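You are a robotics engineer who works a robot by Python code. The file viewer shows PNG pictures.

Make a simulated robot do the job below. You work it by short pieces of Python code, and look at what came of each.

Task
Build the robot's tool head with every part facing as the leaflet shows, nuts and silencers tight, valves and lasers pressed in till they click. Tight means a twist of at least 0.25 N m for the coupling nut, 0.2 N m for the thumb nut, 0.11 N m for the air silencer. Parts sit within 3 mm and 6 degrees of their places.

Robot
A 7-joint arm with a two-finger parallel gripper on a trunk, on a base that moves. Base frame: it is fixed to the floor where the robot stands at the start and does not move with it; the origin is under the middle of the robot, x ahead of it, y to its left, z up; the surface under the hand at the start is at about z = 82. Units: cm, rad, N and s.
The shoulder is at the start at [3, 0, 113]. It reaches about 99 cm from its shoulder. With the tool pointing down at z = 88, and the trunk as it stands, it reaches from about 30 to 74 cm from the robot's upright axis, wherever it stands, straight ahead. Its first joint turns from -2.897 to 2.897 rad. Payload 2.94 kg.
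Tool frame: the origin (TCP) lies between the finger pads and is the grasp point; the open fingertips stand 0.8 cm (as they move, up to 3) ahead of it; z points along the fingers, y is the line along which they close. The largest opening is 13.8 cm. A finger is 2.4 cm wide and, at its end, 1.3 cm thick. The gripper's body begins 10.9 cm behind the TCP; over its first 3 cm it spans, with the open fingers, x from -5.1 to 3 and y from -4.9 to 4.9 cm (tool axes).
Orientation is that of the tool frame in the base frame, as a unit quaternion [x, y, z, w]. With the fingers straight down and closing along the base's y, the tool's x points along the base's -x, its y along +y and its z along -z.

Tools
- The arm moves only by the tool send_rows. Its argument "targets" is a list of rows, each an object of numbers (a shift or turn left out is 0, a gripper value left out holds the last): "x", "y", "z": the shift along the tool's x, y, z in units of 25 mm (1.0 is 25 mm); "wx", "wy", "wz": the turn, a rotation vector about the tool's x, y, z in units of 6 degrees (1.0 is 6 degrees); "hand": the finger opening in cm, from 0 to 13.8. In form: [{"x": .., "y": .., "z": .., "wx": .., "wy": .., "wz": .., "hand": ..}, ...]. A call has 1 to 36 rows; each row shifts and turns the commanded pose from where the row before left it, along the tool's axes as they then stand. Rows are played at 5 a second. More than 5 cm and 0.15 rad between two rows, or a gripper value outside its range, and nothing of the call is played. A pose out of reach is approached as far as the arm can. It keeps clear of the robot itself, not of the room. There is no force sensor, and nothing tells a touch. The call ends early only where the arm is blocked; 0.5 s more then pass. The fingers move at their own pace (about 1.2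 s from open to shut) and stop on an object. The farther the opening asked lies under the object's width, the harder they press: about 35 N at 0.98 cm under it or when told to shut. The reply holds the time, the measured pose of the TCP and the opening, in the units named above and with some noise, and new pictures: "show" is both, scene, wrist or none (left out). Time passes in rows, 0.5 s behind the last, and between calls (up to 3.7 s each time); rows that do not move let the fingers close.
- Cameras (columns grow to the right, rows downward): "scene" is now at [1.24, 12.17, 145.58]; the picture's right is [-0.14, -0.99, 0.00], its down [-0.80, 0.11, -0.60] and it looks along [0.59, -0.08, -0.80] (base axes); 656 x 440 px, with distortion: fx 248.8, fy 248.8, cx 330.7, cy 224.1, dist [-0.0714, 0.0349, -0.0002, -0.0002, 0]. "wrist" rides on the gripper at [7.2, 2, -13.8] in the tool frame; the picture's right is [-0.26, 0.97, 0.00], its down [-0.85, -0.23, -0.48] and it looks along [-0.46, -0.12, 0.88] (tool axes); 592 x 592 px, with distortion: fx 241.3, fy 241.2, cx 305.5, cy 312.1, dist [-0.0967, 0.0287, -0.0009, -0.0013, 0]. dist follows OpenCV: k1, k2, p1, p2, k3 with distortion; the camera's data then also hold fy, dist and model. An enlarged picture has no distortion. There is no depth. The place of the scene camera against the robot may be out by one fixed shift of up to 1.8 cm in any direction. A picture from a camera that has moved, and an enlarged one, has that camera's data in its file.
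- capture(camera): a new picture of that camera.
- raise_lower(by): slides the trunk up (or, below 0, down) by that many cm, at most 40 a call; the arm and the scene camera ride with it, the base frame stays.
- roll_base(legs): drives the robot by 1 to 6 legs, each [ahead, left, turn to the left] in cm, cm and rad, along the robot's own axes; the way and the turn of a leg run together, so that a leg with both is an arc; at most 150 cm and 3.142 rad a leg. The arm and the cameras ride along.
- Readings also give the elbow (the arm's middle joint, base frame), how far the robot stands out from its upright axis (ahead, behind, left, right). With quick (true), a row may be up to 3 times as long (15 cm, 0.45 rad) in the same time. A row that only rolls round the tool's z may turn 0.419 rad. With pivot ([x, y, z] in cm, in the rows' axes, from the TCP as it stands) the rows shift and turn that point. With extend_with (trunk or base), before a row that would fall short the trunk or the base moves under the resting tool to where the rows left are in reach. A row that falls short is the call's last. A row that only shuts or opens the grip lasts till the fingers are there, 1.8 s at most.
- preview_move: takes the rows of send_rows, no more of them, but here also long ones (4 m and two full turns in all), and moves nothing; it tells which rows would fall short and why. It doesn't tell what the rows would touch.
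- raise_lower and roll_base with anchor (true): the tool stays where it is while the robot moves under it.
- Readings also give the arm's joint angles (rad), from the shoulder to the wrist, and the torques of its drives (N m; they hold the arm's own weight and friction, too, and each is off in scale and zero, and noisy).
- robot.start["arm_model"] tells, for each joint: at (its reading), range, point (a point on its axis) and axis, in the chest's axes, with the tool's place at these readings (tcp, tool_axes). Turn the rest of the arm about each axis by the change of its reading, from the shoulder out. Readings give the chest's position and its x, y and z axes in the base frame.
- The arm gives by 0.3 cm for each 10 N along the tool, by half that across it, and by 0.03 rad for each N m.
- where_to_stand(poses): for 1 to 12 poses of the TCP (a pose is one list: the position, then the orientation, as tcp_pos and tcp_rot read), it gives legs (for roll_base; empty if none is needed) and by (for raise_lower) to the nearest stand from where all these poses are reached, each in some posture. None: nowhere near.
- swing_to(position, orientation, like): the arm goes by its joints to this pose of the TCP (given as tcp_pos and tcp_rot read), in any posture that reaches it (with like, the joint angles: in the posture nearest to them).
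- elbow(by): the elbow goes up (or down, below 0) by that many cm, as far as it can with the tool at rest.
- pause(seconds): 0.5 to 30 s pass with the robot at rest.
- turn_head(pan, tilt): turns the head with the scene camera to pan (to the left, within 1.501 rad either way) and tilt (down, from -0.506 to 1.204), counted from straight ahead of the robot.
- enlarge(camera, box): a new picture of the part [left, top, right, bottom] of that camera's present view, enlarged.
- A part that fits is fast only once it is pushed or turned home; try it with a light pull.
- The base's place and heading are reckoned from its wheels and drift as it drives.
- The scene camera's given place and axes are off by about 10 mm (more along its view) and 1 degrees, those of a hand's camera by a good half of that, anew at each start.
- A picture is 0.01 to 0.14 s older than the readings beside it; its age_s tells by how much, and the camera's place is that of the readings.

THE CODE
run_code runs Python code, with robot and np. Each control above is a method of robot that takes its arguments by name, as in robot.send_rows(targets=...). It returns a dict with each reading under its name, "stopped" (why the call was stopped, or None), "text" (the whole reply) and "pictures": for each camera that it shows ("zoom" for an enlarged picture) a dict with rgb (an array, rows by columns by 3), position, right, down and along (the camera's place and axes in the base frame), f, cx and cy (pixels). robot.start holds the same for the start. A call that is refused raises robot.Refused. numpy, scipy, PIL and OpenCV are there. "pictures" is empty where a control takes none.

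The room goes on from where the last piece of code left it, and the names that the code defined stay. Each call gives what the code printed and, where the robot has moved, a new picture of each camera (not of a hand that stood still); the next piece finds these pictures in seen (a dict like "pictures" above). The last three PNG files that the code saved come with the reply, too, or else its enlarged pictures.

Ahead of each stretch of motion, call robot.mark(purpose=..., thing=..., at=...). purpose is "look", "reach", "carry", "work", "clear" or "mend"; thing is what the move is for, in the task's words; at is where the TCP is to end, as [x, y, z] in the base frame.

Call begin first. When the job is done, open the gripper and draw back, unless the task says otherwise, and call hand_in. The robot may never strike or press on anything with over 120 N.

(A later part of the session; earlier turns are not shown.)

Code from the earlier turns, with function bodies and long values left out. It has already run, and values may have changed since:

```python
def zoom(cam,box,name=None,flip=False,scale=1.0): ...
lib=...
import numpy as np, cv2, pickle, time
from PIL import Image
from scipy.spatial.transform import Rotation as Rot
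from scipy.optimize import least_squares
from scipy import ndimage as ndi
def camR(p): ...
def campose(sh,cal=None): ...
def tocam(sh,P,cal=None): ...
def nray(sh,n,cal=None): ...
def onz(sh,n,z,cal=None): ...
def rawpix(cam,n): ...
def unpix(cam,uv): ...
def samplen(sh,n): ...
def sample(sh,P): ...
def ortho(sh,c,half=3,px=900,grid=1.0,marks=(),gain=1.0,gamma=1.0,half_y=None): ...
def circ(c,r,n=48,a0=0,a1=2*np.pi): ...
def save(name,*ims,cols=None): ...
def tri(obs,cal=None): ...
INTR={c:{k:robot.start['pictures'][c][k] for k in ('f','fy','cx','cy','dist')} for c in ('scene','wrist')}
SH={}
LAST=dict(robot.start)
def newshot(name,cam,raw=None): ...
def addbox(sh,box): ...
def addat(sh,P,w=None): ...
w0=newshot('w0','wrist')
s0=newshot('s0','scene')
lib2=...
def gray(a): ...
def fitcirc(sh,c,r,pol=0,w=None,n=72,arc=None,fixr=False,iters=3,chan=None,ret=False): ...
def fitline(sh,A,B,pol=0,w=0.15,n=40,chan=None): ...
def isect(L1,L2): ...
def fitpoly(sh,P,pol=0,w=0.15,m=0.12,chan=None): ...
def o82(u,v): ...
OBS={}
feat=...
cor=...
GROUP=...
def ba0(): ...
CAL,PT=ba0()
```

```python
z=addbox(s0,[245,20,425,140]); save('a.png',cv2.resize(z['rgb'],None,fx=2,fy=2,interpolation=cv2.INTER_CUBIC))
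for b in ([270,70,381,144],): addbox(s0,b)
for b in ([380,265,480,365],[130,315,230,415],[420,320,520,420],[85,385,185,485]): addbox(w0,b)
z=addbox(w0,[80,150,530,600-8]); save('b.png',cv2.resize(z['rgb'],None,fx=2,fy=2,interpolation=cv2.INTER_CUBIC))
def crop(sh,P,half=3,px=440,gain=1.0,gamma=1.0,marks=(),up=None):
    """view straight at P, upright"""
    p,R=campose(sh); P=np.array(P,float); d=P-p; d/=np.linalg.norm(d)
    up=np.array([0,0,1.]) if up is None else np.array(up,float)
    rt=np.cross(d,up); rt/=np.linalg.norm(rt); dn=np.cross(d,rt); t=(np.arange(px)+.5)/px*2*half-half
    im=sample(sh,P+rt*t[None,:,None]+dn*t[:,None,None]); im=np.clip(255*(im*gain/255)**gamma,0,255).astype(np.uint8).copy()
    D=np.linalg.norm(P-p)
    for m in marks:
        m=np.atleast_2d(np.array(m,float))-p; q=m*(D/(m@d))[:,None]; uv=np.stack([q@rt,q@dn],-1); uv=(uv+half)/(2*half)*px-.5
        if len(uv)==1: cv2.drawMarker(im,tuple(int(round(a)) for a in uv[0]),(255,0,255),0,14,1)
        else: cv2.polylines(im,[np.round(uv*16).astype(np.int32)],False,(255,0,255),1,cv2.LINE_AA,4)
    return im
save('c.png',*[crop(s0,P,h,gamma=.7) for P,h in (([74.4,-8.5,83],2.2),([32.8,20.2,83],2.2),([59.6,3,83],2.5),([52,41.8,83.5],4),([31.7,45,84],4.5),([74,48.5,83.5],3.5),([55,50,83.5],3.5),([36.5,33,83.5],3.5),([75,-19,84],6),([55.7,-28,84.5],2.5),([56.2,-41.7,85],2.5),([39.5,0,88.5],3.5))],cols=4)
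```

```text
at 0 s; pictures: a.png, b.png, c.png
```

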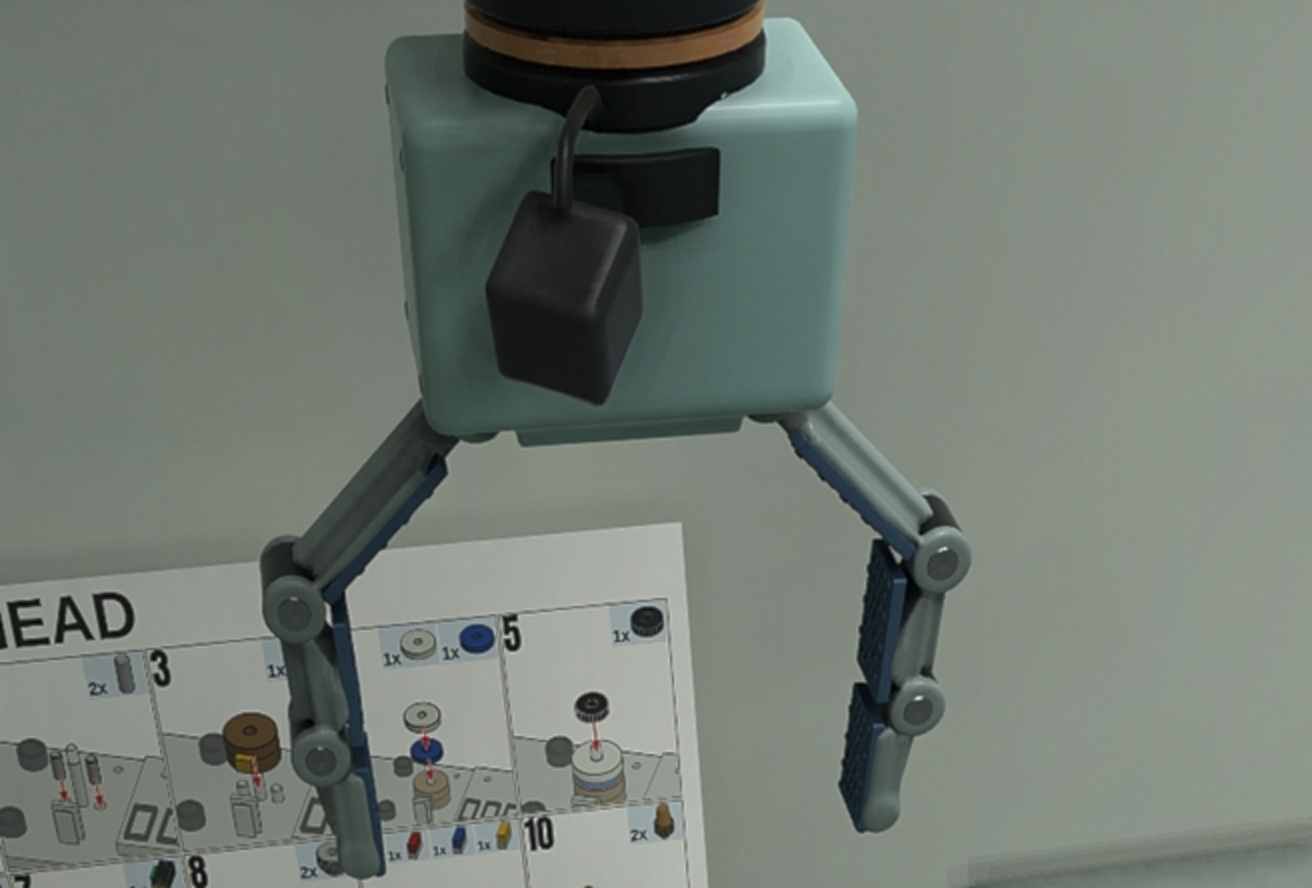

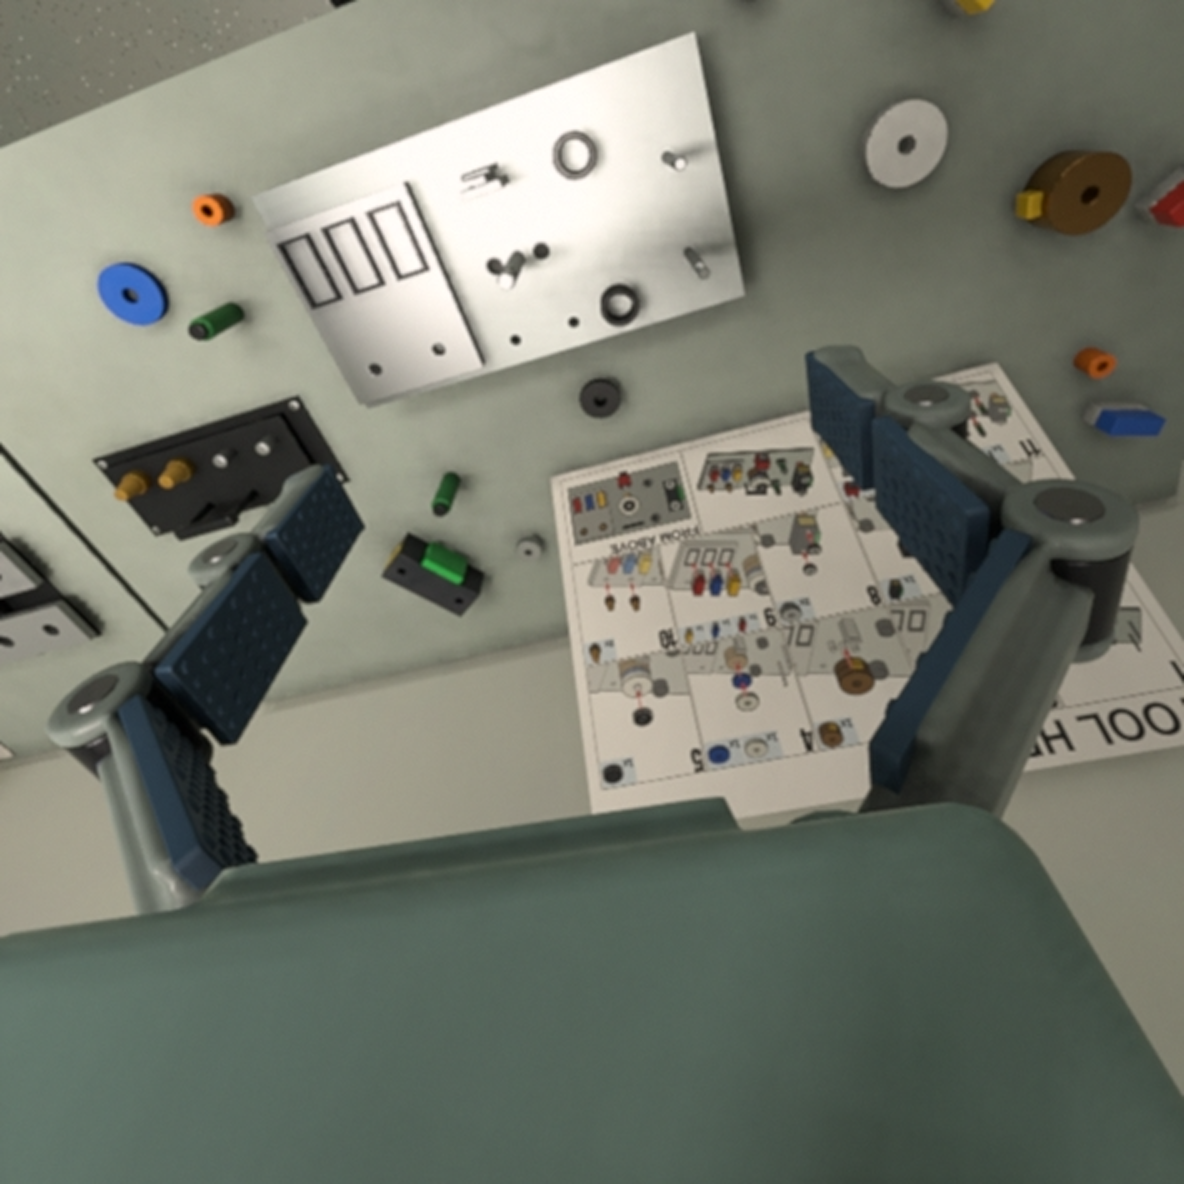

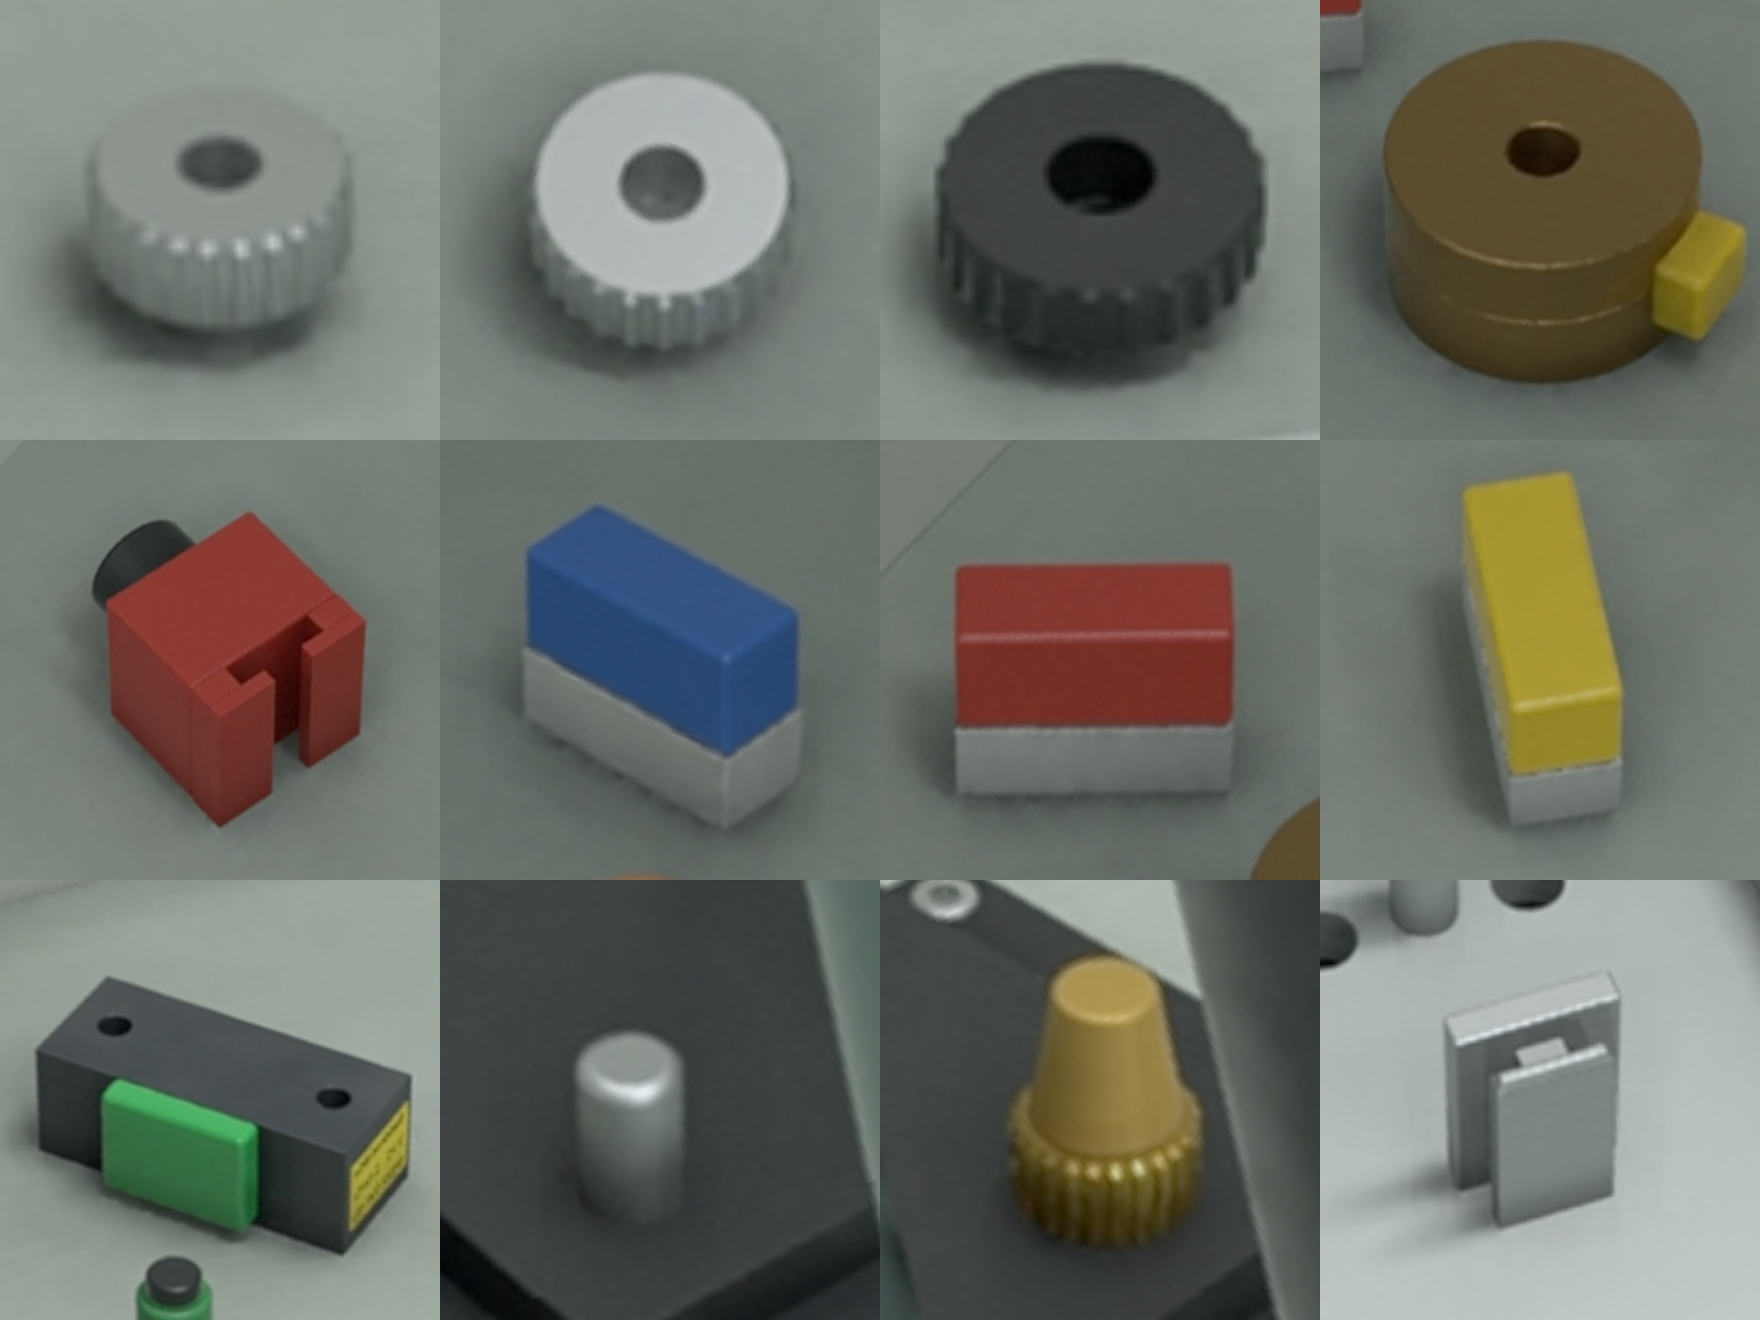

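```python
lib3 = r'''
RD=np.diag([-1.,1,-1])
def Rdown(yaw): return Rot.from_euler('z',yaw,degrees=True).as_matrix()@RD
def yawof(R): 
    M=R@RD; return np.degrees(np.arctan2(M[1,0]-M[0,1],M[0,0]+M[1,1]))
def rrot(r): return Rot.from_quat(r['tcp_rot']).as_matrix()
def tiltof(R): return np.degrees(R[:2,2])
def note(r,tag='',quiet=False):
    global LAST
    LAST=r; d={k:v for k,v in r.items() if k not in('pictures',)}; d['cmd']=(CMD['p'].copy(),CMD['yaw'],CMD['h'],CMD['tilt'].copy()); d['tag']=tag; LOG.append(d)
    if r.get('stopped'): print('!! STOPPED',r['stopped'],r['text'][:600])
    if not quiet:
        R=rrot(r); dy=(yawof(R)-CMD['yaw']+180)%360-180
        print(tag,'t=%.1f'%r['time_s'],'p',np.array(r['tcp_pos']),'err',np.array(r['tcp_pos'])-CMD['p'],'yaw %.1f (%+.2f)'%(CMD['yaw'],dy),'tilt',tiltof(R).round(2),'w',r['width'],'j7',r['joint angles'][6],'tq',r['joint torques'])
    return r
def Rof(yaw,tilt): return Rot.from_rotvec(np.radians([tilt[0],tilt[1],0])).as_matrix()@Rdown(yaw)
def torows(S):
    """S: list of (p,yaw,hand,tilt) absolute"""
    rows=[]; p=CMD['p']; R=Rof(CMD['yaw'],CMD['tilt'])
    for q,yaw,h,tl in S:
        Rn=Rof(yaw,tl); d=R.T@(np.array(q)-p)/2.5; w=np.degrees(Rot.from_matrix(R.T@Rn).as_rotvec())/6
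        row={k:float(v) for k,v in zip(('x','y','z','wx','wy','wz'),list(d)+list(w)) if abs(v)>1e-7}
        if h is not None: row['hand']=float(min(max(h,0),13.8))
        if not row: row={'x':0.0}
        rows.append(row); p=np.array(q,float); R=Rn
    return rows
def play(S,tag='',quiet=False,show=None):
    for i in range(0,len(S),36):
        part=S[i:i+36]; rows=torows(part); kw={'show':show} if show and i+36>=len(S) else {}
        r=robot.send_rows(targets=rows,**kw)
        CMD['p']=np.array(part[-1][0],float); CMD['yaw']=part[-1][1]; CMD['tilt']=np.array(part[-1][3],float)
        hs=[s[2] for s in part if s[2] is not None]
        if hs: CMD['h']=hs[-1]
        note(r,tag,quiet)
        if r['stopped']: raise RuntimeError('stopped: '+str(r['stopped']))
    return r
def plan(W,v=4.0,wy=8.0,rnd=3.0,acc=1.6,vend=None):
    """W: list of dict(p,yaw,h,tilt,v); flowing path through them. v in cm per row, wy in deg per row"""
    K=[np.r_[CMD['p'],CMD['yaw'],CMD['h'],CMD['tilt']]]; V=[]
    for w in W:
        k=K[-1].copy()
        if 'p' in w: k[:3]=w['p']
        if 'z' in w: k[2]=w['z']
        if 'yaw' in w: k[3]=w['yaw']
        if 'h' in w: k[4]=w['h']
        if 'tilt' in w: k[5:7]=w['tilt']
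        K.append(k); V.append(w.get('v',v))
    K=np.array(K); sc=np.array([1,1,1,v/wy,0,v/wy,v/wy])
    def seglen(a,b): d=(b-a)*sc; return max(np.linalg.norm(d[:3]),np.linalg.norm(d[3:]),1e-6)
    L=np.array([seglen(K[i],K[i+1]) for i in range(len(K)-1)]); s=np.r_[0,np.cumsum(L)]
    ss=np.linspace(0,s[-1],2001); P=np.stack([np.interp(ss,s,K[:,j]) for j in range(7)],-1); vm=np.array(V)[np.clip(np.searchsorted(s,ss)-1,0,len(V)-1)].astype(float)
    for i in range(1,len(K)-1):
        r=min(W[i-1].get('r',rnd),L[i-1]*.5,L[i]*.5)
        if r>1e-3:
            m=abs(ss-s[i])<r; t=((ss[m]-s[i]+r)/(2*r))[:,None]; A=K[i]+(K[i-1]-K[i])*r/L[i-1]; B=K[i]+(K[i+1]-K[i])*r/L[i]
            P[m]=(1-t)**2*A+2*t*(1-t)*K[i]+t*t*B
    ds=ss[1]-ss[0]; vm[0]=min(vm[0],.5); vm[-1]=min(vm[-1],.4 if vend is None else vend)
    for i in range(1,len(vm)): vm[i]=min(vm[i],np.sqrt(vm[i-1]**2+2*acc*ds))
    for i in range(len(vm)-2,-1,-1): vm[i]=min(vm[i],np.sqrt(vm[i+1]**2+2*acc*ds))
    T=np.r_[0,np.cumsum(ds/((vm[1:]+vm[:-1])/2))]; n=max(1,int(np.ceil(T[-1])))
    Q=np.stack([np.interp(np.arange(1,n+1)*T[-1]/n,T,P[:,j]) for j in range(7)],-1)
    S=[]; h=CMD['h']
    for i,q in enumerate(Q):
        hh=None
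        if abs(q[4]-h)>1e-6 and ((abs(q[4]-h)>=.35 and (abs(K[-1,4]-q[4])>=.35 or abs(K[-1,4]-q[4])<1e-6)) or i==len(Q)-1): hh=h=float(q[4])
        S.append((q[:3],float(q[3]),hh,q[5:7]))
    return S
def go(W,tag='',quiet=False,show=None,**kw):
    if isinstance(W,dict): W=[W]
    return play(plan(W,**kw),tag,quiet,show)
def hand(h,tag='hand',n=1,quiet=False):
    return play([(CMD['p'],CMD['yaw'],h,CMD['tilt'])]+[(CMD['p'],CMD['yaw'],None,CMD['tilt'])]*(n-1),tag,quiet)
def shot(name,pts=(),cam='wrist'):
    sh=newshot(name,cam); sh['cmd']=(CMD['p'].copy(),CMD['yaw'],CMD['h'],CMD['tilt'].copy()); sh['stand']=STAND
    for P in pts: cover(sh,P)
    return sh
def cover(sh,P,margin=90):
    W,H=(592,592) if sh['cam']=='wrist' else (656,440)
    p,R=campose(sh)
    if ((np.array(P)-p)@R)[2]<=0: return
    n=tocam(sh,P); u,v=rawpix(sh['cam'],n)
    if not(5<u<W-5 and 5<v<H-5) or np.hypot(*n)>2.2: return
    for t in sh['tiles']:
        h,w=t['rgb'].shape[:2]; uu=n[0]*t['f']+t['cx']; vv=n[1]*t['f']+t['cy']
        if t['f']>900 and min(uu,w-uu,vv,h-vv)>margin: return
    addat(sh,P)
'''
open('lib3.py','w').write(lib3); exec(lib3)
LOG=[]; STAND=0
for s_ in (w0,s0): s_['stand']=0
CMD={'p':np.array([45.17,5.96,117.5]),'yaw':0.0,'h':13.8,'tilt':np.zeros(2)}
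w0['cmd']=(CMD['p'].copy(),0.0,13.8,np.zeros(2))
S=plan([dict(p=[47,-2,106],yaw=-30,h=9)])
print(robot.preview_move(targets=torows(S))['text']); print(len(S))
robot.mark(purpose='reach',thing='first dowel pin',at=[55.7,-28,87.5])
r=play(S,'W1'); print(r['text'])
w1=shot('w1',[PT[k] for k in ('dowL','dowR','hoopL','silL','silR','ptop','p1top','cnut','scr1','cFL','cBL','cFR','mBL','mBR','tn1','white','tn2')]+[[55.7,-30,85]])
print(w1['p0'], rrot(r).T@(w1['p0']-r['tcp_pos']), rrot(r).T@w1['R0'], rrot(robot.start).T@(w0['p0']-robot.start['tcp_pos']), rrot(robot.start).T@w0['R0'],len(w1['tiles']))
```

```text
every row is in reach
6
W1 t=1.7 p [ 46.79  -1.94 105.91] err [-0.21  0.06 -0.09] yaw -30.0 (-0.02) tilt [0. 0.] w 9.06 j7 0.396 tq [0.64, -11.13, 0.13, -7.18, 0.08, 0.14, 0.05]
time_s: 1.7
tcp_pos: [46.79, -1.94, 105.91]
tcp_rot: [0.259, 0.966, 0.0, 0.0]
width: 9.06
joint angles: [-0.26, 0.246, -0.353, 1.847, 0.096, 1.066, 0.396]
joint torques: [0.64, -11.13, 0.13, -7.18, 0.08, 0.14, 0.05]
elbow: [14.88, 2.09, 147.29]
joints allow a turn about the tool's z of: [3.491, -3.491]
trunk travel left (down, up): [-35.0, 10.4]
robot x, y, heading: [-0.02, 0.23, -0.0]
stands out: [52.0, 28.3, 28.3, 28.3]
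chest position: [0.07, 0.02, 112.89]
chest axes: [[1.0, 0.0, 0.0003], [0.0, 1.0, -0.0001], [-0.0003, 0.0001, 1.0]]
head pan, tilt: [-0.141, 0.934]
[ 41.54   3.34 119.78] [  7.187   1.945 -13.87 ] [[-0.261 -0.849 -0.459]
 [ 0.965 -0.229 -0.125]
 [ 0.001 -0.476  0.879]] [  7.183   1.92  -13.694] [[-0.261 -0.85  -0.458]
 [ 0.965 -0.23  -0.124]
 [-0.    -0.474  0.88 ]] 10
at 2 s; pictures: scene, wrist, 073_zoom.png, 074_zoom.png, 075_zoom.png
```

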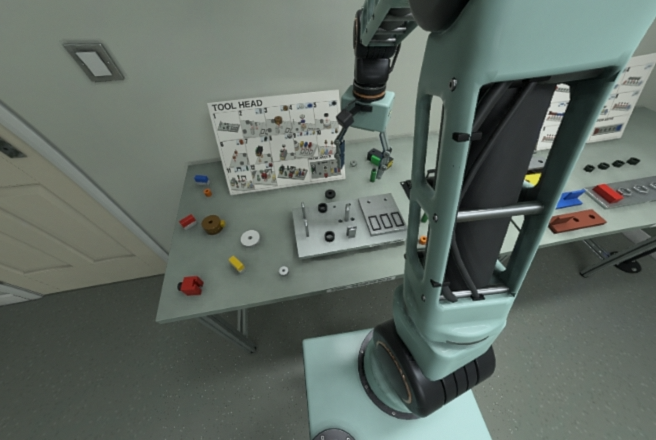

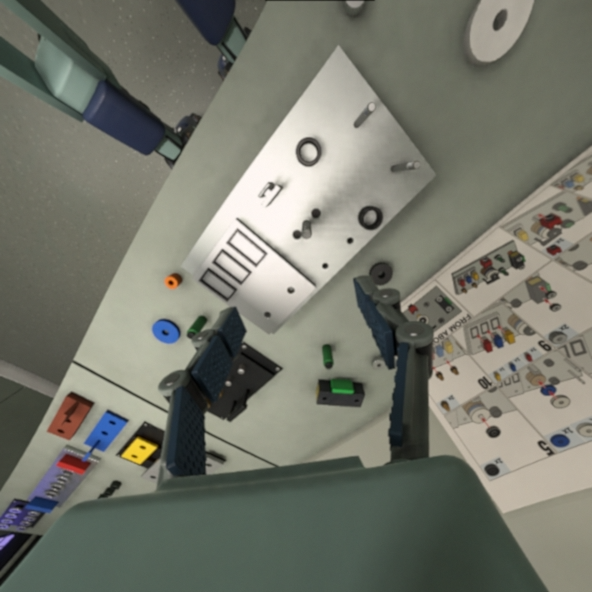

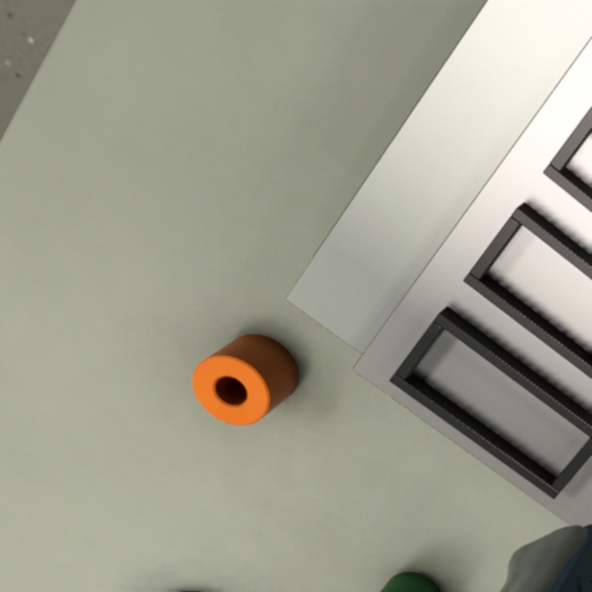

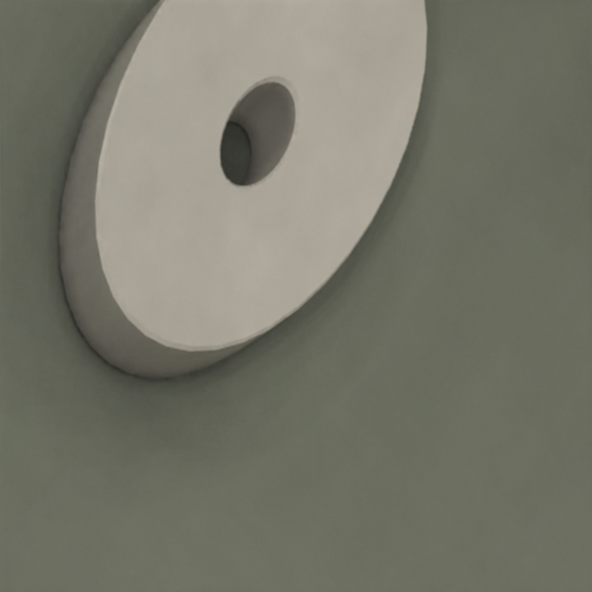

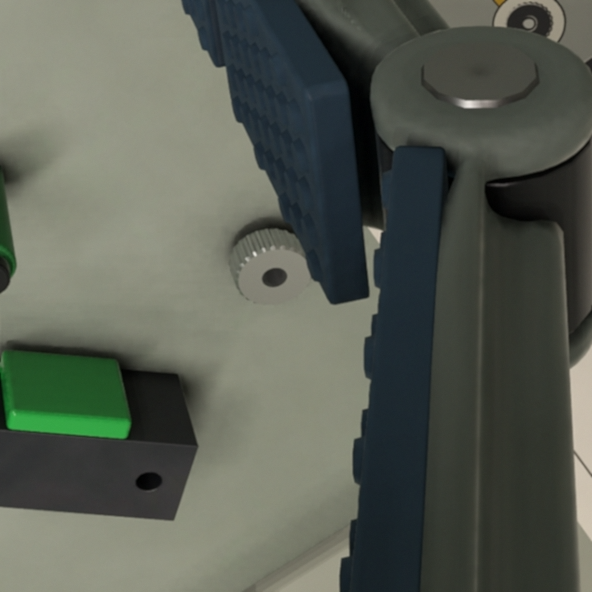

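```python
r=go(dict(p=[50.5,-14,99.5],yaw=-60,h=5),'W2')
pl=[PT[k] for k in ('dowL','dowR','hoopL','silL','silR','ptop','p1top','cnut','scr1','cFL','cBL','cFR','mBL','mBR','tn2')]+[[55.7,-28,85],[56,-32.3,85],[56.2,-39,85],[36.4,-22,84],[40.6,-32.5,83],[64.8,-13.5,87],[42,-11,88],[42,-8,88],[42,-15,88]]
w2=shot('w2',pl)
r=go(dict(p=[55.3,-26.5,94],yaw=-87.5,h=3.6),'W3')
w3=shot('w3',pl+[[55.3,-26.5,91],[53.3,-26.5,92],[57.3,-26.5,92],[60.5,-34,88]])
for w in (w2,w3): print(rrot(w['read']).T@(w['p0']-w['read']['tcp_pos']),len(w['tiles']))
save('a.png',w2['raw']['rgb'],w3['raw']['rgb'])
save('b.png',crop(w3,[55.5,-28,86],7,1000,up=[0,-1,0]))
```

```text
W2 t=3.4 p [ 50.52 -13.8   99.42] err [ 0.02  0.2  -0.08] yaw -60.0 (-0.00) tilt [ 0.1  -0.06] w 4.95 j7 0.562 tq [0.67, -14.05, -1.01, -6.51, 0.17, 0.13, 0.0]
W3 t=5.1 p [ 55.37 -26.58  93.79] err [ 0.07 -0.08 -0.21] yaw -87.5 (-0.23) tilt [-0.01  0.32] w 3.6 j7 0.791 tq [0.41, -19.08, -2.45, -6.04, 0.1, 0.04, 0.02]
[  7.077   1.954 -13.89 ] 14
[  7.198   1.915 -13.789] 15
at 5 s; pictures: scene, wrist, a.png, b.png
```

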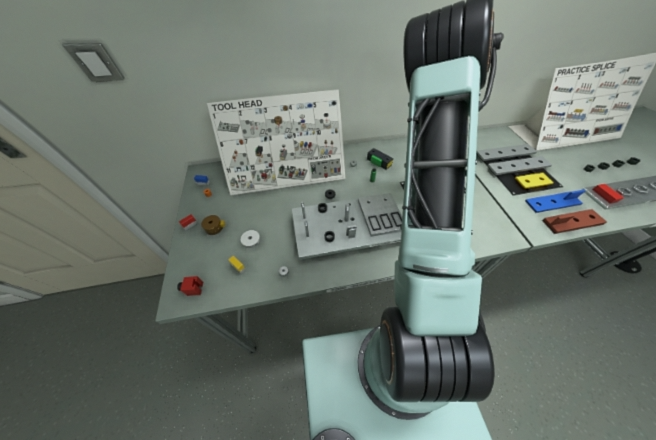

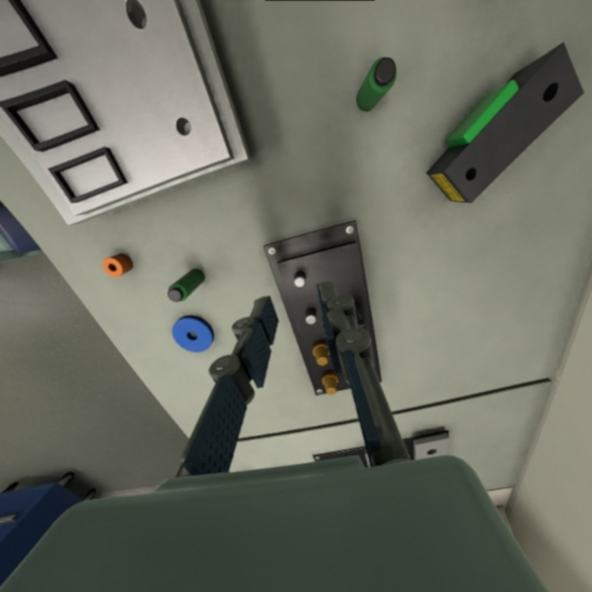

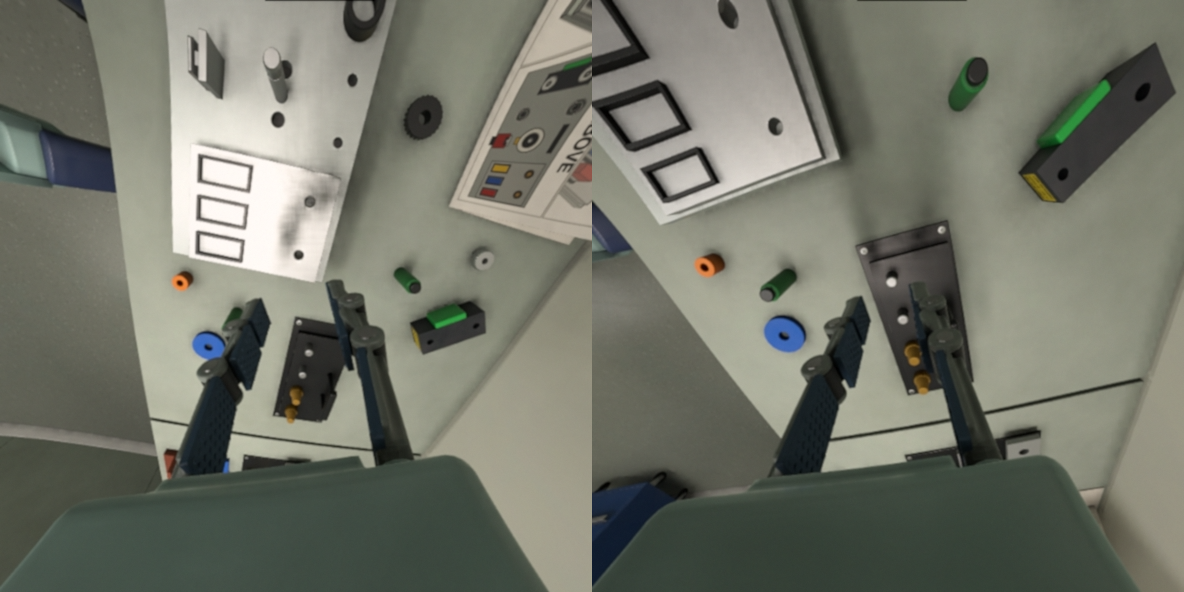

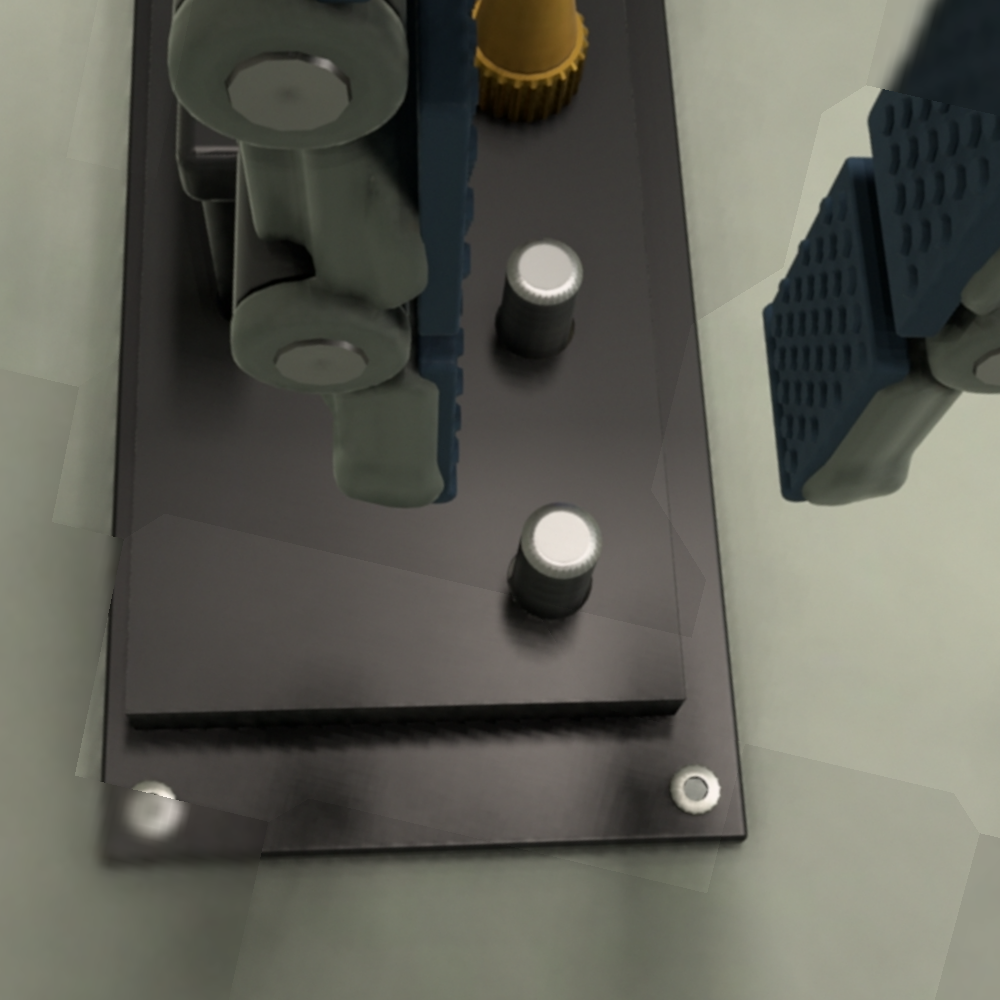

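```python
lib4 = r'''
def findcirc(sh,c,r,pol=0,search=0.6,chan=None,arc=None,rs=(.93,1,1.07)):
    c=np.array(c,float); half=search+r*1.25; res=max(0.012,half/150); n=int(half/res); t=np.arange(-n,n+1)*res
    P=np.stack([np.repeat((c[0]+t)[:,None],len(t),1),np.repeat((c[1]+t)[None],len(t),0),np.full((len(t),len(t)),c[2])],-1)
    S=sample(sh,P); chs=[S[...,i] for i in range(3)] if (pol==0 and chan is None) else [gray(S) if chan is None else S@np.array(chan,float)]
    G=[(ndi.gaussian_filter(g,2,order=(1,0)),ndi.gaussian_filter(g,2,order=(0,1))) for g in chs]
    m=int(search/res); best=None
    A=np.linspace(0,2*np.pi,48,endpoint=False) if arc is None else np.radians(np.concatenate([np.linspace(q[0],q[1],max(5,int(48*abs(q[1]-q[0])/360))) for q in np.atleast_2d(arc)]))
    for k in rs:
        acc=np.zeros((2*m+1,2*m+1))
        for a in A:
            i=n+int(round(r*k*np.cos(a)/res)); j=n+int(round(r*k*np.sin(a)/res)); sl=(slice(i-m,i+m+1),slice(j-m,j+m+1))
            g=[gx[sl]*np.cos(a)+gy[sl]*np.sin(a) for gx,gy in G]
            g=np.maximum(g[0]*pol,0) if pol else np.sqrt(sum(x*x for x in g))
            acc+=np.sqrt(g)
        ij=np.unravel_index(acc.argmax(),acc.shape)
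        if best is None or acc.max()>best[0]: best=(acc.max(),c+np.array([(ij[0]-m)*res,(ij[1]-m)*res,0]),r*k)
    return best[1],best[2]
def mcirc(sh,c,r,pol=0,search=0.5,w=None,chan=None,arc=None,fixr=False):
    if search: c,r=findcirc(sh,c,r,pol,search,chan,arc,(1,) if fixr else (.93,1,1.07))
    return fitcirc(sh,c,r,pol,w=w or min(0.1,0.2*r),chan=chan,arc=arc,fixr=fixr)
def thumb(sh,c,r,label='',px=200,marks=None,k=1.7,gamma=.75):
    im=ortho(sh,c,half=r*k,px=px,grid=0,marks=marks if marks is not None else [circ(c,r)[i:i+3] for i in range(0,46,6)],gamma=gamma)
    cv2.putText(im,label,(2,12),0,.42,(255,255,0),1,cv2.LINE_AA); return im
def hastile(sh,P):
    p,R=campose(sh)
    if ((np.array(P)-p)@R)[2]<=0: return False
    n=tocam(sh,P)
    for t in sh['tiles']:
        h,w=t['rgb'].shape[:2]; uu=n[0]*t['f']+t['cx']; vv=n[1]*t['f']+t['cy']
        if t['f']>900 and min(uu,w-uu,vv,h-vv)>25: return True
    return False
'''
open('lib4.py','w').write(lib4); exec(lib4)
PT.update({'hoopR':np.array([51.55,-2.0,86.06]),'d1':np.array([55.3,-27.3,85.3]),'d2':np.array([55.5,-31.6,85.3]),'sp2':np.array([36.4,-21.6,84.3]),'bdisc':np.array([40.6,-32.2,83.0]),'scr2':np.array([61.7,-24.2,82.57]),'boxA':np.array([72.2,-21.2,85.5]),'boxB':np.array([77.5,-16.9,85.5])})
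FE={'dowL':(.64,1),'dowR':(.64,1),'hoopL':(.46,1),'hoopR':(.46,1),'silL':(.54,1),'silR':(.54,1),'ptop':(.49,-1),'p1top':(.3,-1),'cnut':(.62,1),'tn1':(.42,1),'tn2':(.42,1),'white':(.64,1),'scr1':(.4,-1),'scr2':(.4,-1),'d1':(.4,-1),'d2':(.4,-1),'sp2':(.43,1),'bdisc':(.64,1),'boxA':(.46,1),'boxB':(.46,1)}
ims=[];TMP={}
for k,(r_,pol) in FE.items():
    for sh in (w0,w1,w2,w3,s0):
        if not hastile(sh,PT[k]): continue
        c,rr,res=mcirc(sh,PT[k],r_,pol,search=.9); TMP[k,sh['name']]=(tocam(sh,c),rr,res)
        ims.append(thumb(sh,c,rr,'%s %s %.3f %.3f'%(k,sh['name'],rr,res),px=170))
save('a.png',*ims,cols=10)
```

```text
at 5 s; pictures: a.png
```

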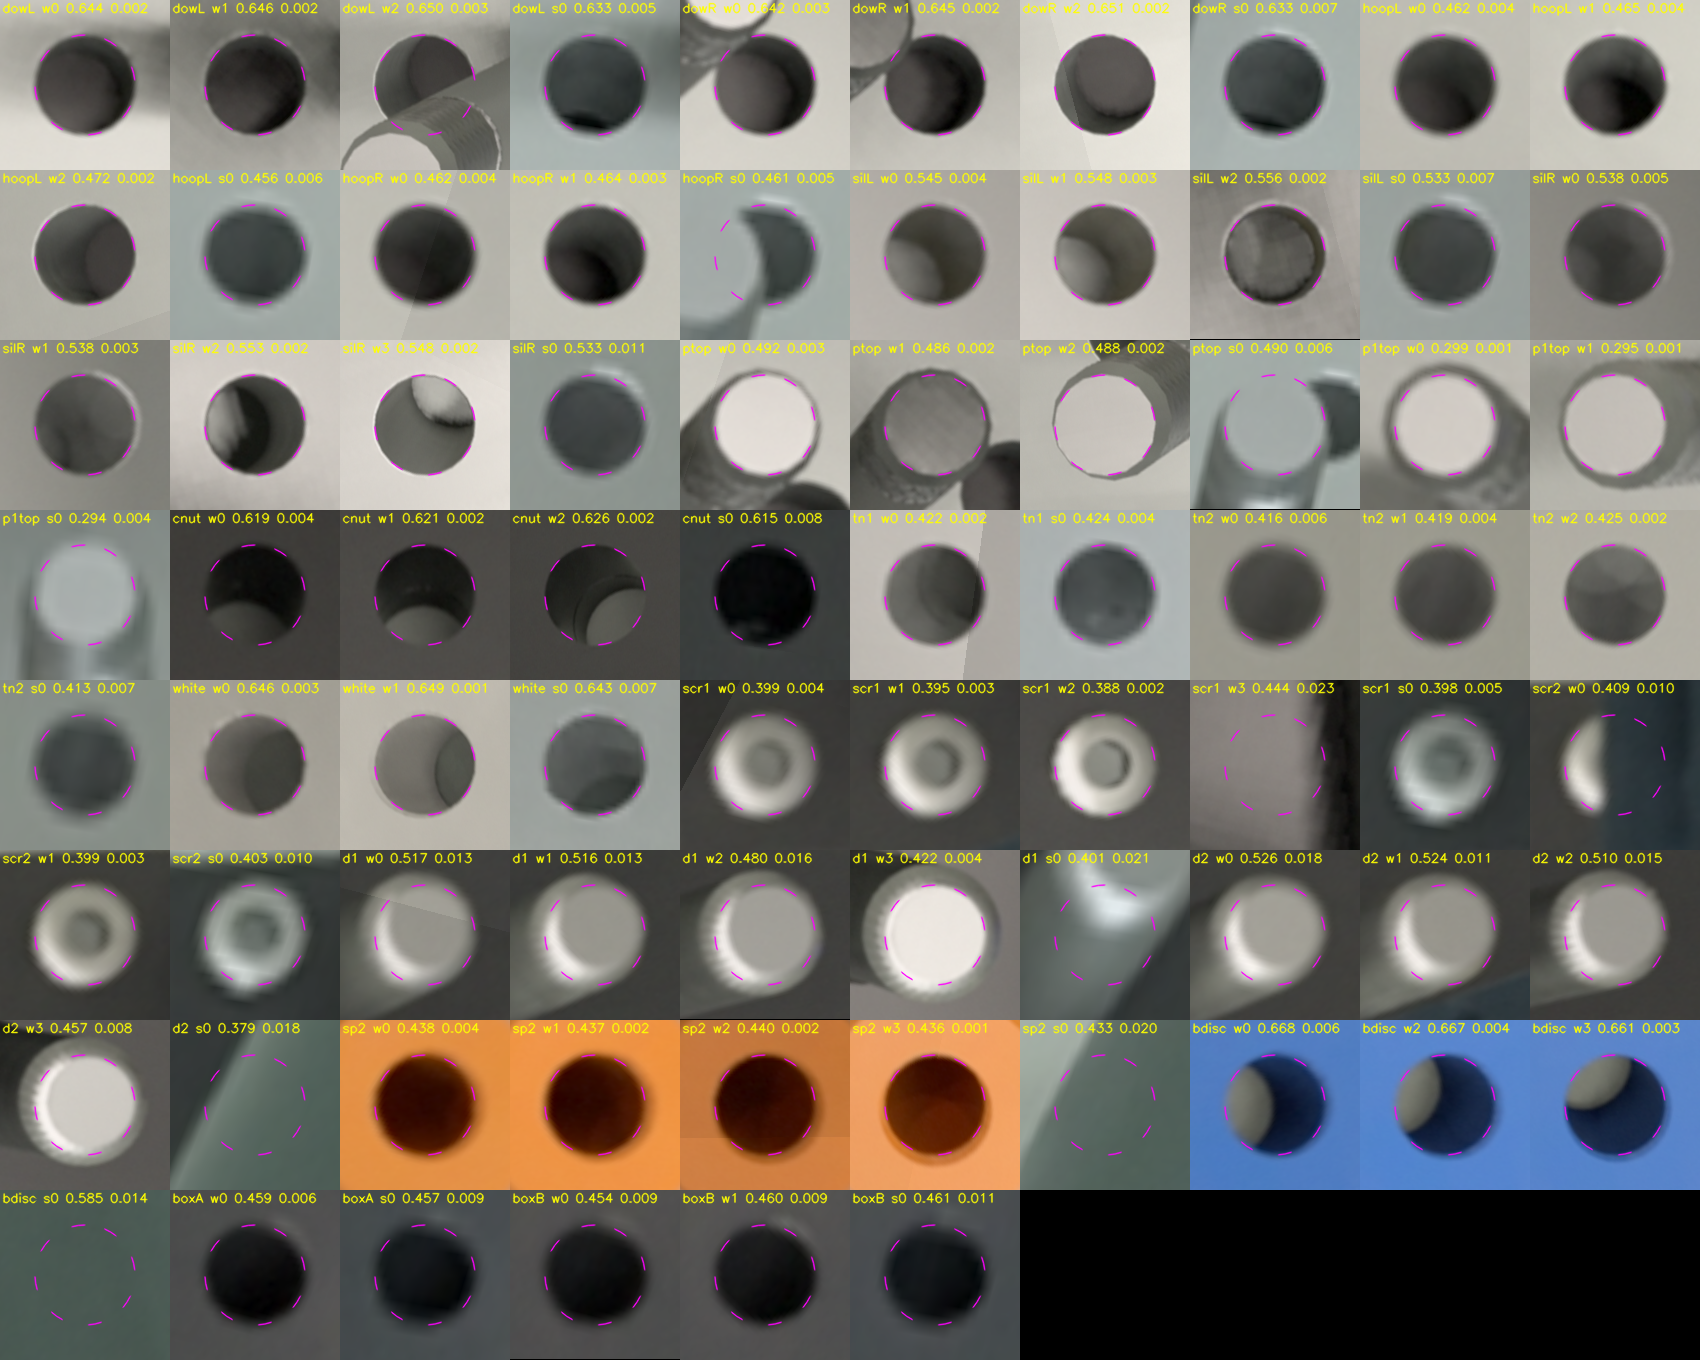

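```python
bad={('scr1','w3'),('scr2','w0'),('sp2','s0'),('bdisc','s0'),('hoopR','s0')}
OBS={k:v for k,v in OBS.items() if k[0] in ('brown',)}
for k,v in TMP.items():
    if k in bad or k[0] in('d1','d2','scr1','scr2'): continue
    OBS[k]=v[0]
GROUP={'dowL':'plate','dowR':'plate','hoopL':'plate','hoopR':'plate','silL':'man','silR':'man','boxA':'box','boxB':'box','tn1':'tn','tn2':'tn'}
def ba(shot_t=None,shot_r=None,verbose=True,use=None,extra=None):
    O={k:v for k,v in OBS.items() if (use is None or use(k))}
    names=sorted({k for k,_ in O if sum(1 for kk,_ in O if kk==k)>=2}); O={k:v for k,v in O.items() if k[0] in names}
    shs=sorted({s for _,s in O if SH[s]['cam']=='wrist'}) if shot_t else []
    X0=np.array([tri([(SH[s],n) for (kk,s),n in O.items() if kk==k])[0] for k in names]); nX=X0.size
    def res(p,ret=False):
        X=p[12:12+nX].reshape(-1,3); D=p[12+nX:].reshape(-1,6); r=[]; out={}
        poses={}
        for s in {s for _,s in O}:
            c=(p[:6] if SH[s]['cam']=='wrist' else p[6:12]).copy()
            if s in shs: c+=D[shs.index(s)]
            poses[s]=campose(SH[s],{SH[s]['cam']:c})
        for (k,s),n in O.items():
            pp,R=poses[s]; Q=(X[names.index(k)]-pp)@R; e=(Q[:2]/Q[2]-n)*1400; out[k,s]=e; r+=list(e/.4)
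        if ret: return out
        r+=list(p[:3]/.6)+list(p[3:6]/.01)+list(p[6:9]/1.5)+list(p[9:12]/.02)
        for g in set(GROUP.values()):
            z=np.array([X[names.index(k),2] for k in GROUP if GROUP[k]==g and k in names])
            if len(z): r+=list((z-z.mean())/.015)
        if shs: r+=list((D[:,:3]/shot_t).ravel())+list((D[:,3:]/shot_r).ravel())
        if extra: r+=list(extra(p,dict(zip(names,X))))
        return np.array(r)
    s=least_squares(res,np.r_[CAL['wrist'],CAL['scene'],X0.ravel(),np.zeros(6*len(shs))],loss='soft_l1',x_scale='jac')
    out=res(s.x,True); cov=np.linalg.pinv(s.jac.T@s.jac)
    if verbose:
        print('cost',round(s.cost,1),'n',len(O),'wrist',s.x[:3],np.degrees(s.x[3:6]),'sd',np.sqrt(np.diag(cov))[:3],'scene',s.x[6:9],np.degrees(s.x[9:12]))
        for sn in sorted({q for _,q in O}):
            e=np.array([v for (k,q),v in out.items() if q==sn]); d=s.x[12+nX:].reshape(-1,6)[shs.index(sn)] if sn in shs else np.zeros(6)
            print(' ',sn,len(e),'rms px %.2f'%np.sqrt((e**2).mean()),'mean',e.mean(0).round(2),'d',d[:3],np.degrees(d[3:]))
    return {'wrist':s.x[:6],'scene':s.x[6:12]},dict(zip(names,s.x[12:12+nX].reshape(-1,3))),out
c1,p1,o1=ba()
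c2,p2,o2=ba(.05,.002)
for k in p1: print(k,p1[k],p2[k])
```

```text
cost 108.3 n 57 wrist [ 0.855 -0.641  0.032] [ 0.015 -0.403  0.021] sd [0.054 0.305 0.544] scene [-0.969  0.889 -1.044] [0.042 0.889 1.028]
  s0 14 rms px 0.35 mean [0.01 0.04] d [0. 0. 0.] [0. 0. 0.]
  w0 17 rms px 0.67 mean [-0.29 -0.23] d [0. 0. 0.] [0. 0. 0.]
  w1 13 rms px 1.41 mean [1.14 0.68] d [0. 0. 0.] [0. 0. 0.]
  w2 10 rms px 1.20 mean [-0.21 -0.02] d [0. 0. 0.] [0. 0. 0.]
  w3 3 rms px 0.40 mean [ 0.08 -0.33] d [0. 0. 0.] [0. 0. 0.]
cost 8.2 n 57 wrist [ 0.521 -0.678 -0.201] [-0.052 -0.077 -0.021] sd [0.115 0.356 0.587] scene [-0.467  0.957 -1.175] [0.136 0.577 0.977]
  s0 14 rms px 0.09 mean [0. 0.] d [0. 0. 0.] [0. 0. 0.]
  w0 17 rms px 0.12 mean [ 0. -0.] d [-0.012 -0.009 -0.006] [ 0.058 -0.013 -0.028]
  w1 13 rms px 0.12 mean [-0.    0.01] d [ 0.032  0.004 -0.01 ] [-0.058 -0.013  0.072]
  w2 10 rms px 0.08 mean [ 0. -0.] d [-0.015 -0.001  0.102] [-0.013  0.082  0.015]
  w3 3 rms px 0.03 mean [-0.  0.] d [ 0.002  0.002 -0.037] [ 0.011 -0.047 -0.056]
bdisc [ 39.914 -32.194  82.262] [ 39.879 -31.987  82.615]
boxA [ 71.887 -20.958  84.778] [ 71.58  -20.744  85.203]
boxB [ 77.202 -16.714  84.777] [ 76.911 -16.539  85.204]
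brown [52.052 42.788 84.381] [51.707 42.64  84.854]
cnut [59.396  3.533 82.993] [59.155  3.526 83.362]
dowL [45.071  2.717 85.332] [44.888  2.644 85.632]
dowR [45.216 -1.098 85.319] [45.046 -1.144 85.63 ]
hoopL [51.053  3.537 85.311] [50.845  3.489 85.629]
hoopR [51.214 -1.475 85.32 ] [51.052 -1.491 85.631]
p1top [41.278 13.171 92.489] [41.072 13.063 92.824]
ptop [45.188  0.823 92.436] [44.975  0.746 92.725]
silL [49.991 -7.366 86.601] [49.794 -7.337 87.008]
silR [ 50.196 -13.012  86.6  ] [ 50.025 -12.918  87.008]
sp2 [ 35.733 -21.518  83.252] [ 35.701 -21.401  83.597]
tn1 [32.414 21.109 82.981] [32.207 20.95  83.367]
tn2 [74.295 -8.222 82.978] [74.02  -8.108 83.366]
white [45.328 30.712 82.489] [45.127 30.621 82.838]
at 5 s; pictures: none, as the robot has not moved
```

```python
print(w3['p0'],Rot.from_matrix(w3['R0']).as_rotvec(degrees=True))
for i in range(5):
    r=robot.pause(seconds=0.5); note(r,'rest')
    p=robot.capture(camera='wrist')['pictures']['wrist']; print('   ',p['position'],np.degrees(Rot.from_matrix(camR(p)@w3['R0'].T).as_rotvec()),r['joint angles'],r['chest position'],p['age_s'])
w3b=shot('w3b',[PT[k] for k in ('silR','silL','sp2','bdisc','d1','d2','boxA','boxB')]+[[55.3,-26.5,91]])
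CAL=c2; PT.update(p2)
ims=[]
for k in ('silR','silL','sp2','bdisc','boxA','boxB'):
    if not hastile(w3b,PT[k]): continue
    c,rr,res=mcirc(w3b,PT[k],*FE[k],search=.5); OBS[k,'w3b']=tocam(w3b,c); ims.append(thumb(w3b,c,rr,k))
    if (k,'w3') in OBS: print(k,(OBS[k,'w3b']-OBS[k,'w3'])*1400)
save('a.png',*ims)
```

```text
[ 57.   -19.39 107.62] [150.976 -17.049  -4.229]
rest t=5.6 p [ 55.37 -26.58  93.8 ] err [ 0.07 -0.08 -0.2 ] yaw -87.5 (-0.07) tilt [0.24 0.25] w 3.6 j7 0.789 tq [-0.21, -19.2, -2.69, -6.17, 0.06, 0.05, 0.03]
    [ 57.02 -19.34 107.62] [ 0.074 -0.1    0.102] [0.159, 0.815, -0.508, 1.377, 0.424, 1.058, 0.789] [0.1, 0.01, 112.89] 0.028
rest t=6.1 p [ 55.37 -26.58  93.81] err [ 0.07 -0.08 -0.19] yaw -87.5 (-0.07) tilt [0.24 0.25] w 3.6 j7 0.789 tq [0.02, -18.67, -2.46, -6.52, 0.07, 0.12, 0.06]
    [ 57.02 -19.33 107.62] [ 0.066 -0.1    0.109] [0.159, 0.815, -0.508, 1.377, 0.424, 1.058, 0.789] [0.1, 0.01, 112.89] 0.04
rest t=6.6 p [ 55.37 -26.58  93.81] err [ 0.07 -0.08 -0.19] yaw -87.5 (-0.07) tilt [0.24 0.25] w 3.6 j7 0.789 tq [0.09, -18.6, -2.38, -6.36, 0.11, 0.1, 0.06]
    [ 57.02 -19.33 107.62] [ 0.07  -0.101  0.109] [0.159, 0.815, -0.508, 1.377, 0.424, 1.058, 0.789] [0.1, 0.01, 112.89] 0.017
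rest t=7.1 p [ 55.37 -26.58  93.8 ] err [ 0.07 -0.08 -0.2 ] yaw -87.5 (-0.07) tilt [0.24 0.25] w 3.6 j7 0.789 tq [0.11, -18.66, -2.68, -6.07, 0.1, 0.1, 0.06]
    [ 57.02 -19.33 107.62] [ 0.072 -0.095  0.108] [0.159, 0.815, -0.508, 1.377, 0.424, 1.058, 0.789] [0.1, 0.01, 112.89] 0.029
rest t=7.7 p [ 55.37 -26.58  93.8 ] err [ 0.07 -0.08 -0.2 ] yaw -87.5 (-0.07) tilt [0.24 0.25] w 3.6 j7 0.789 tq [0.18, -18.76, -2.55, -6.36, 0.09, 0.09, 0.05]
    [ 57.02 -19.33 107.62] [ 0.07  -0.095  0.108] [0.159, 0.815, -0.508, 1.377, 0.424, 1.058, 0.789] [0.1, 0.01, 112.89] 0.04
silR [ 0.834 -2.865]
sp2 [-2.669 -2.801]
bdisc [-1.58  -1.473]
at 8 s; pictures: scene, wrist, a.png
```

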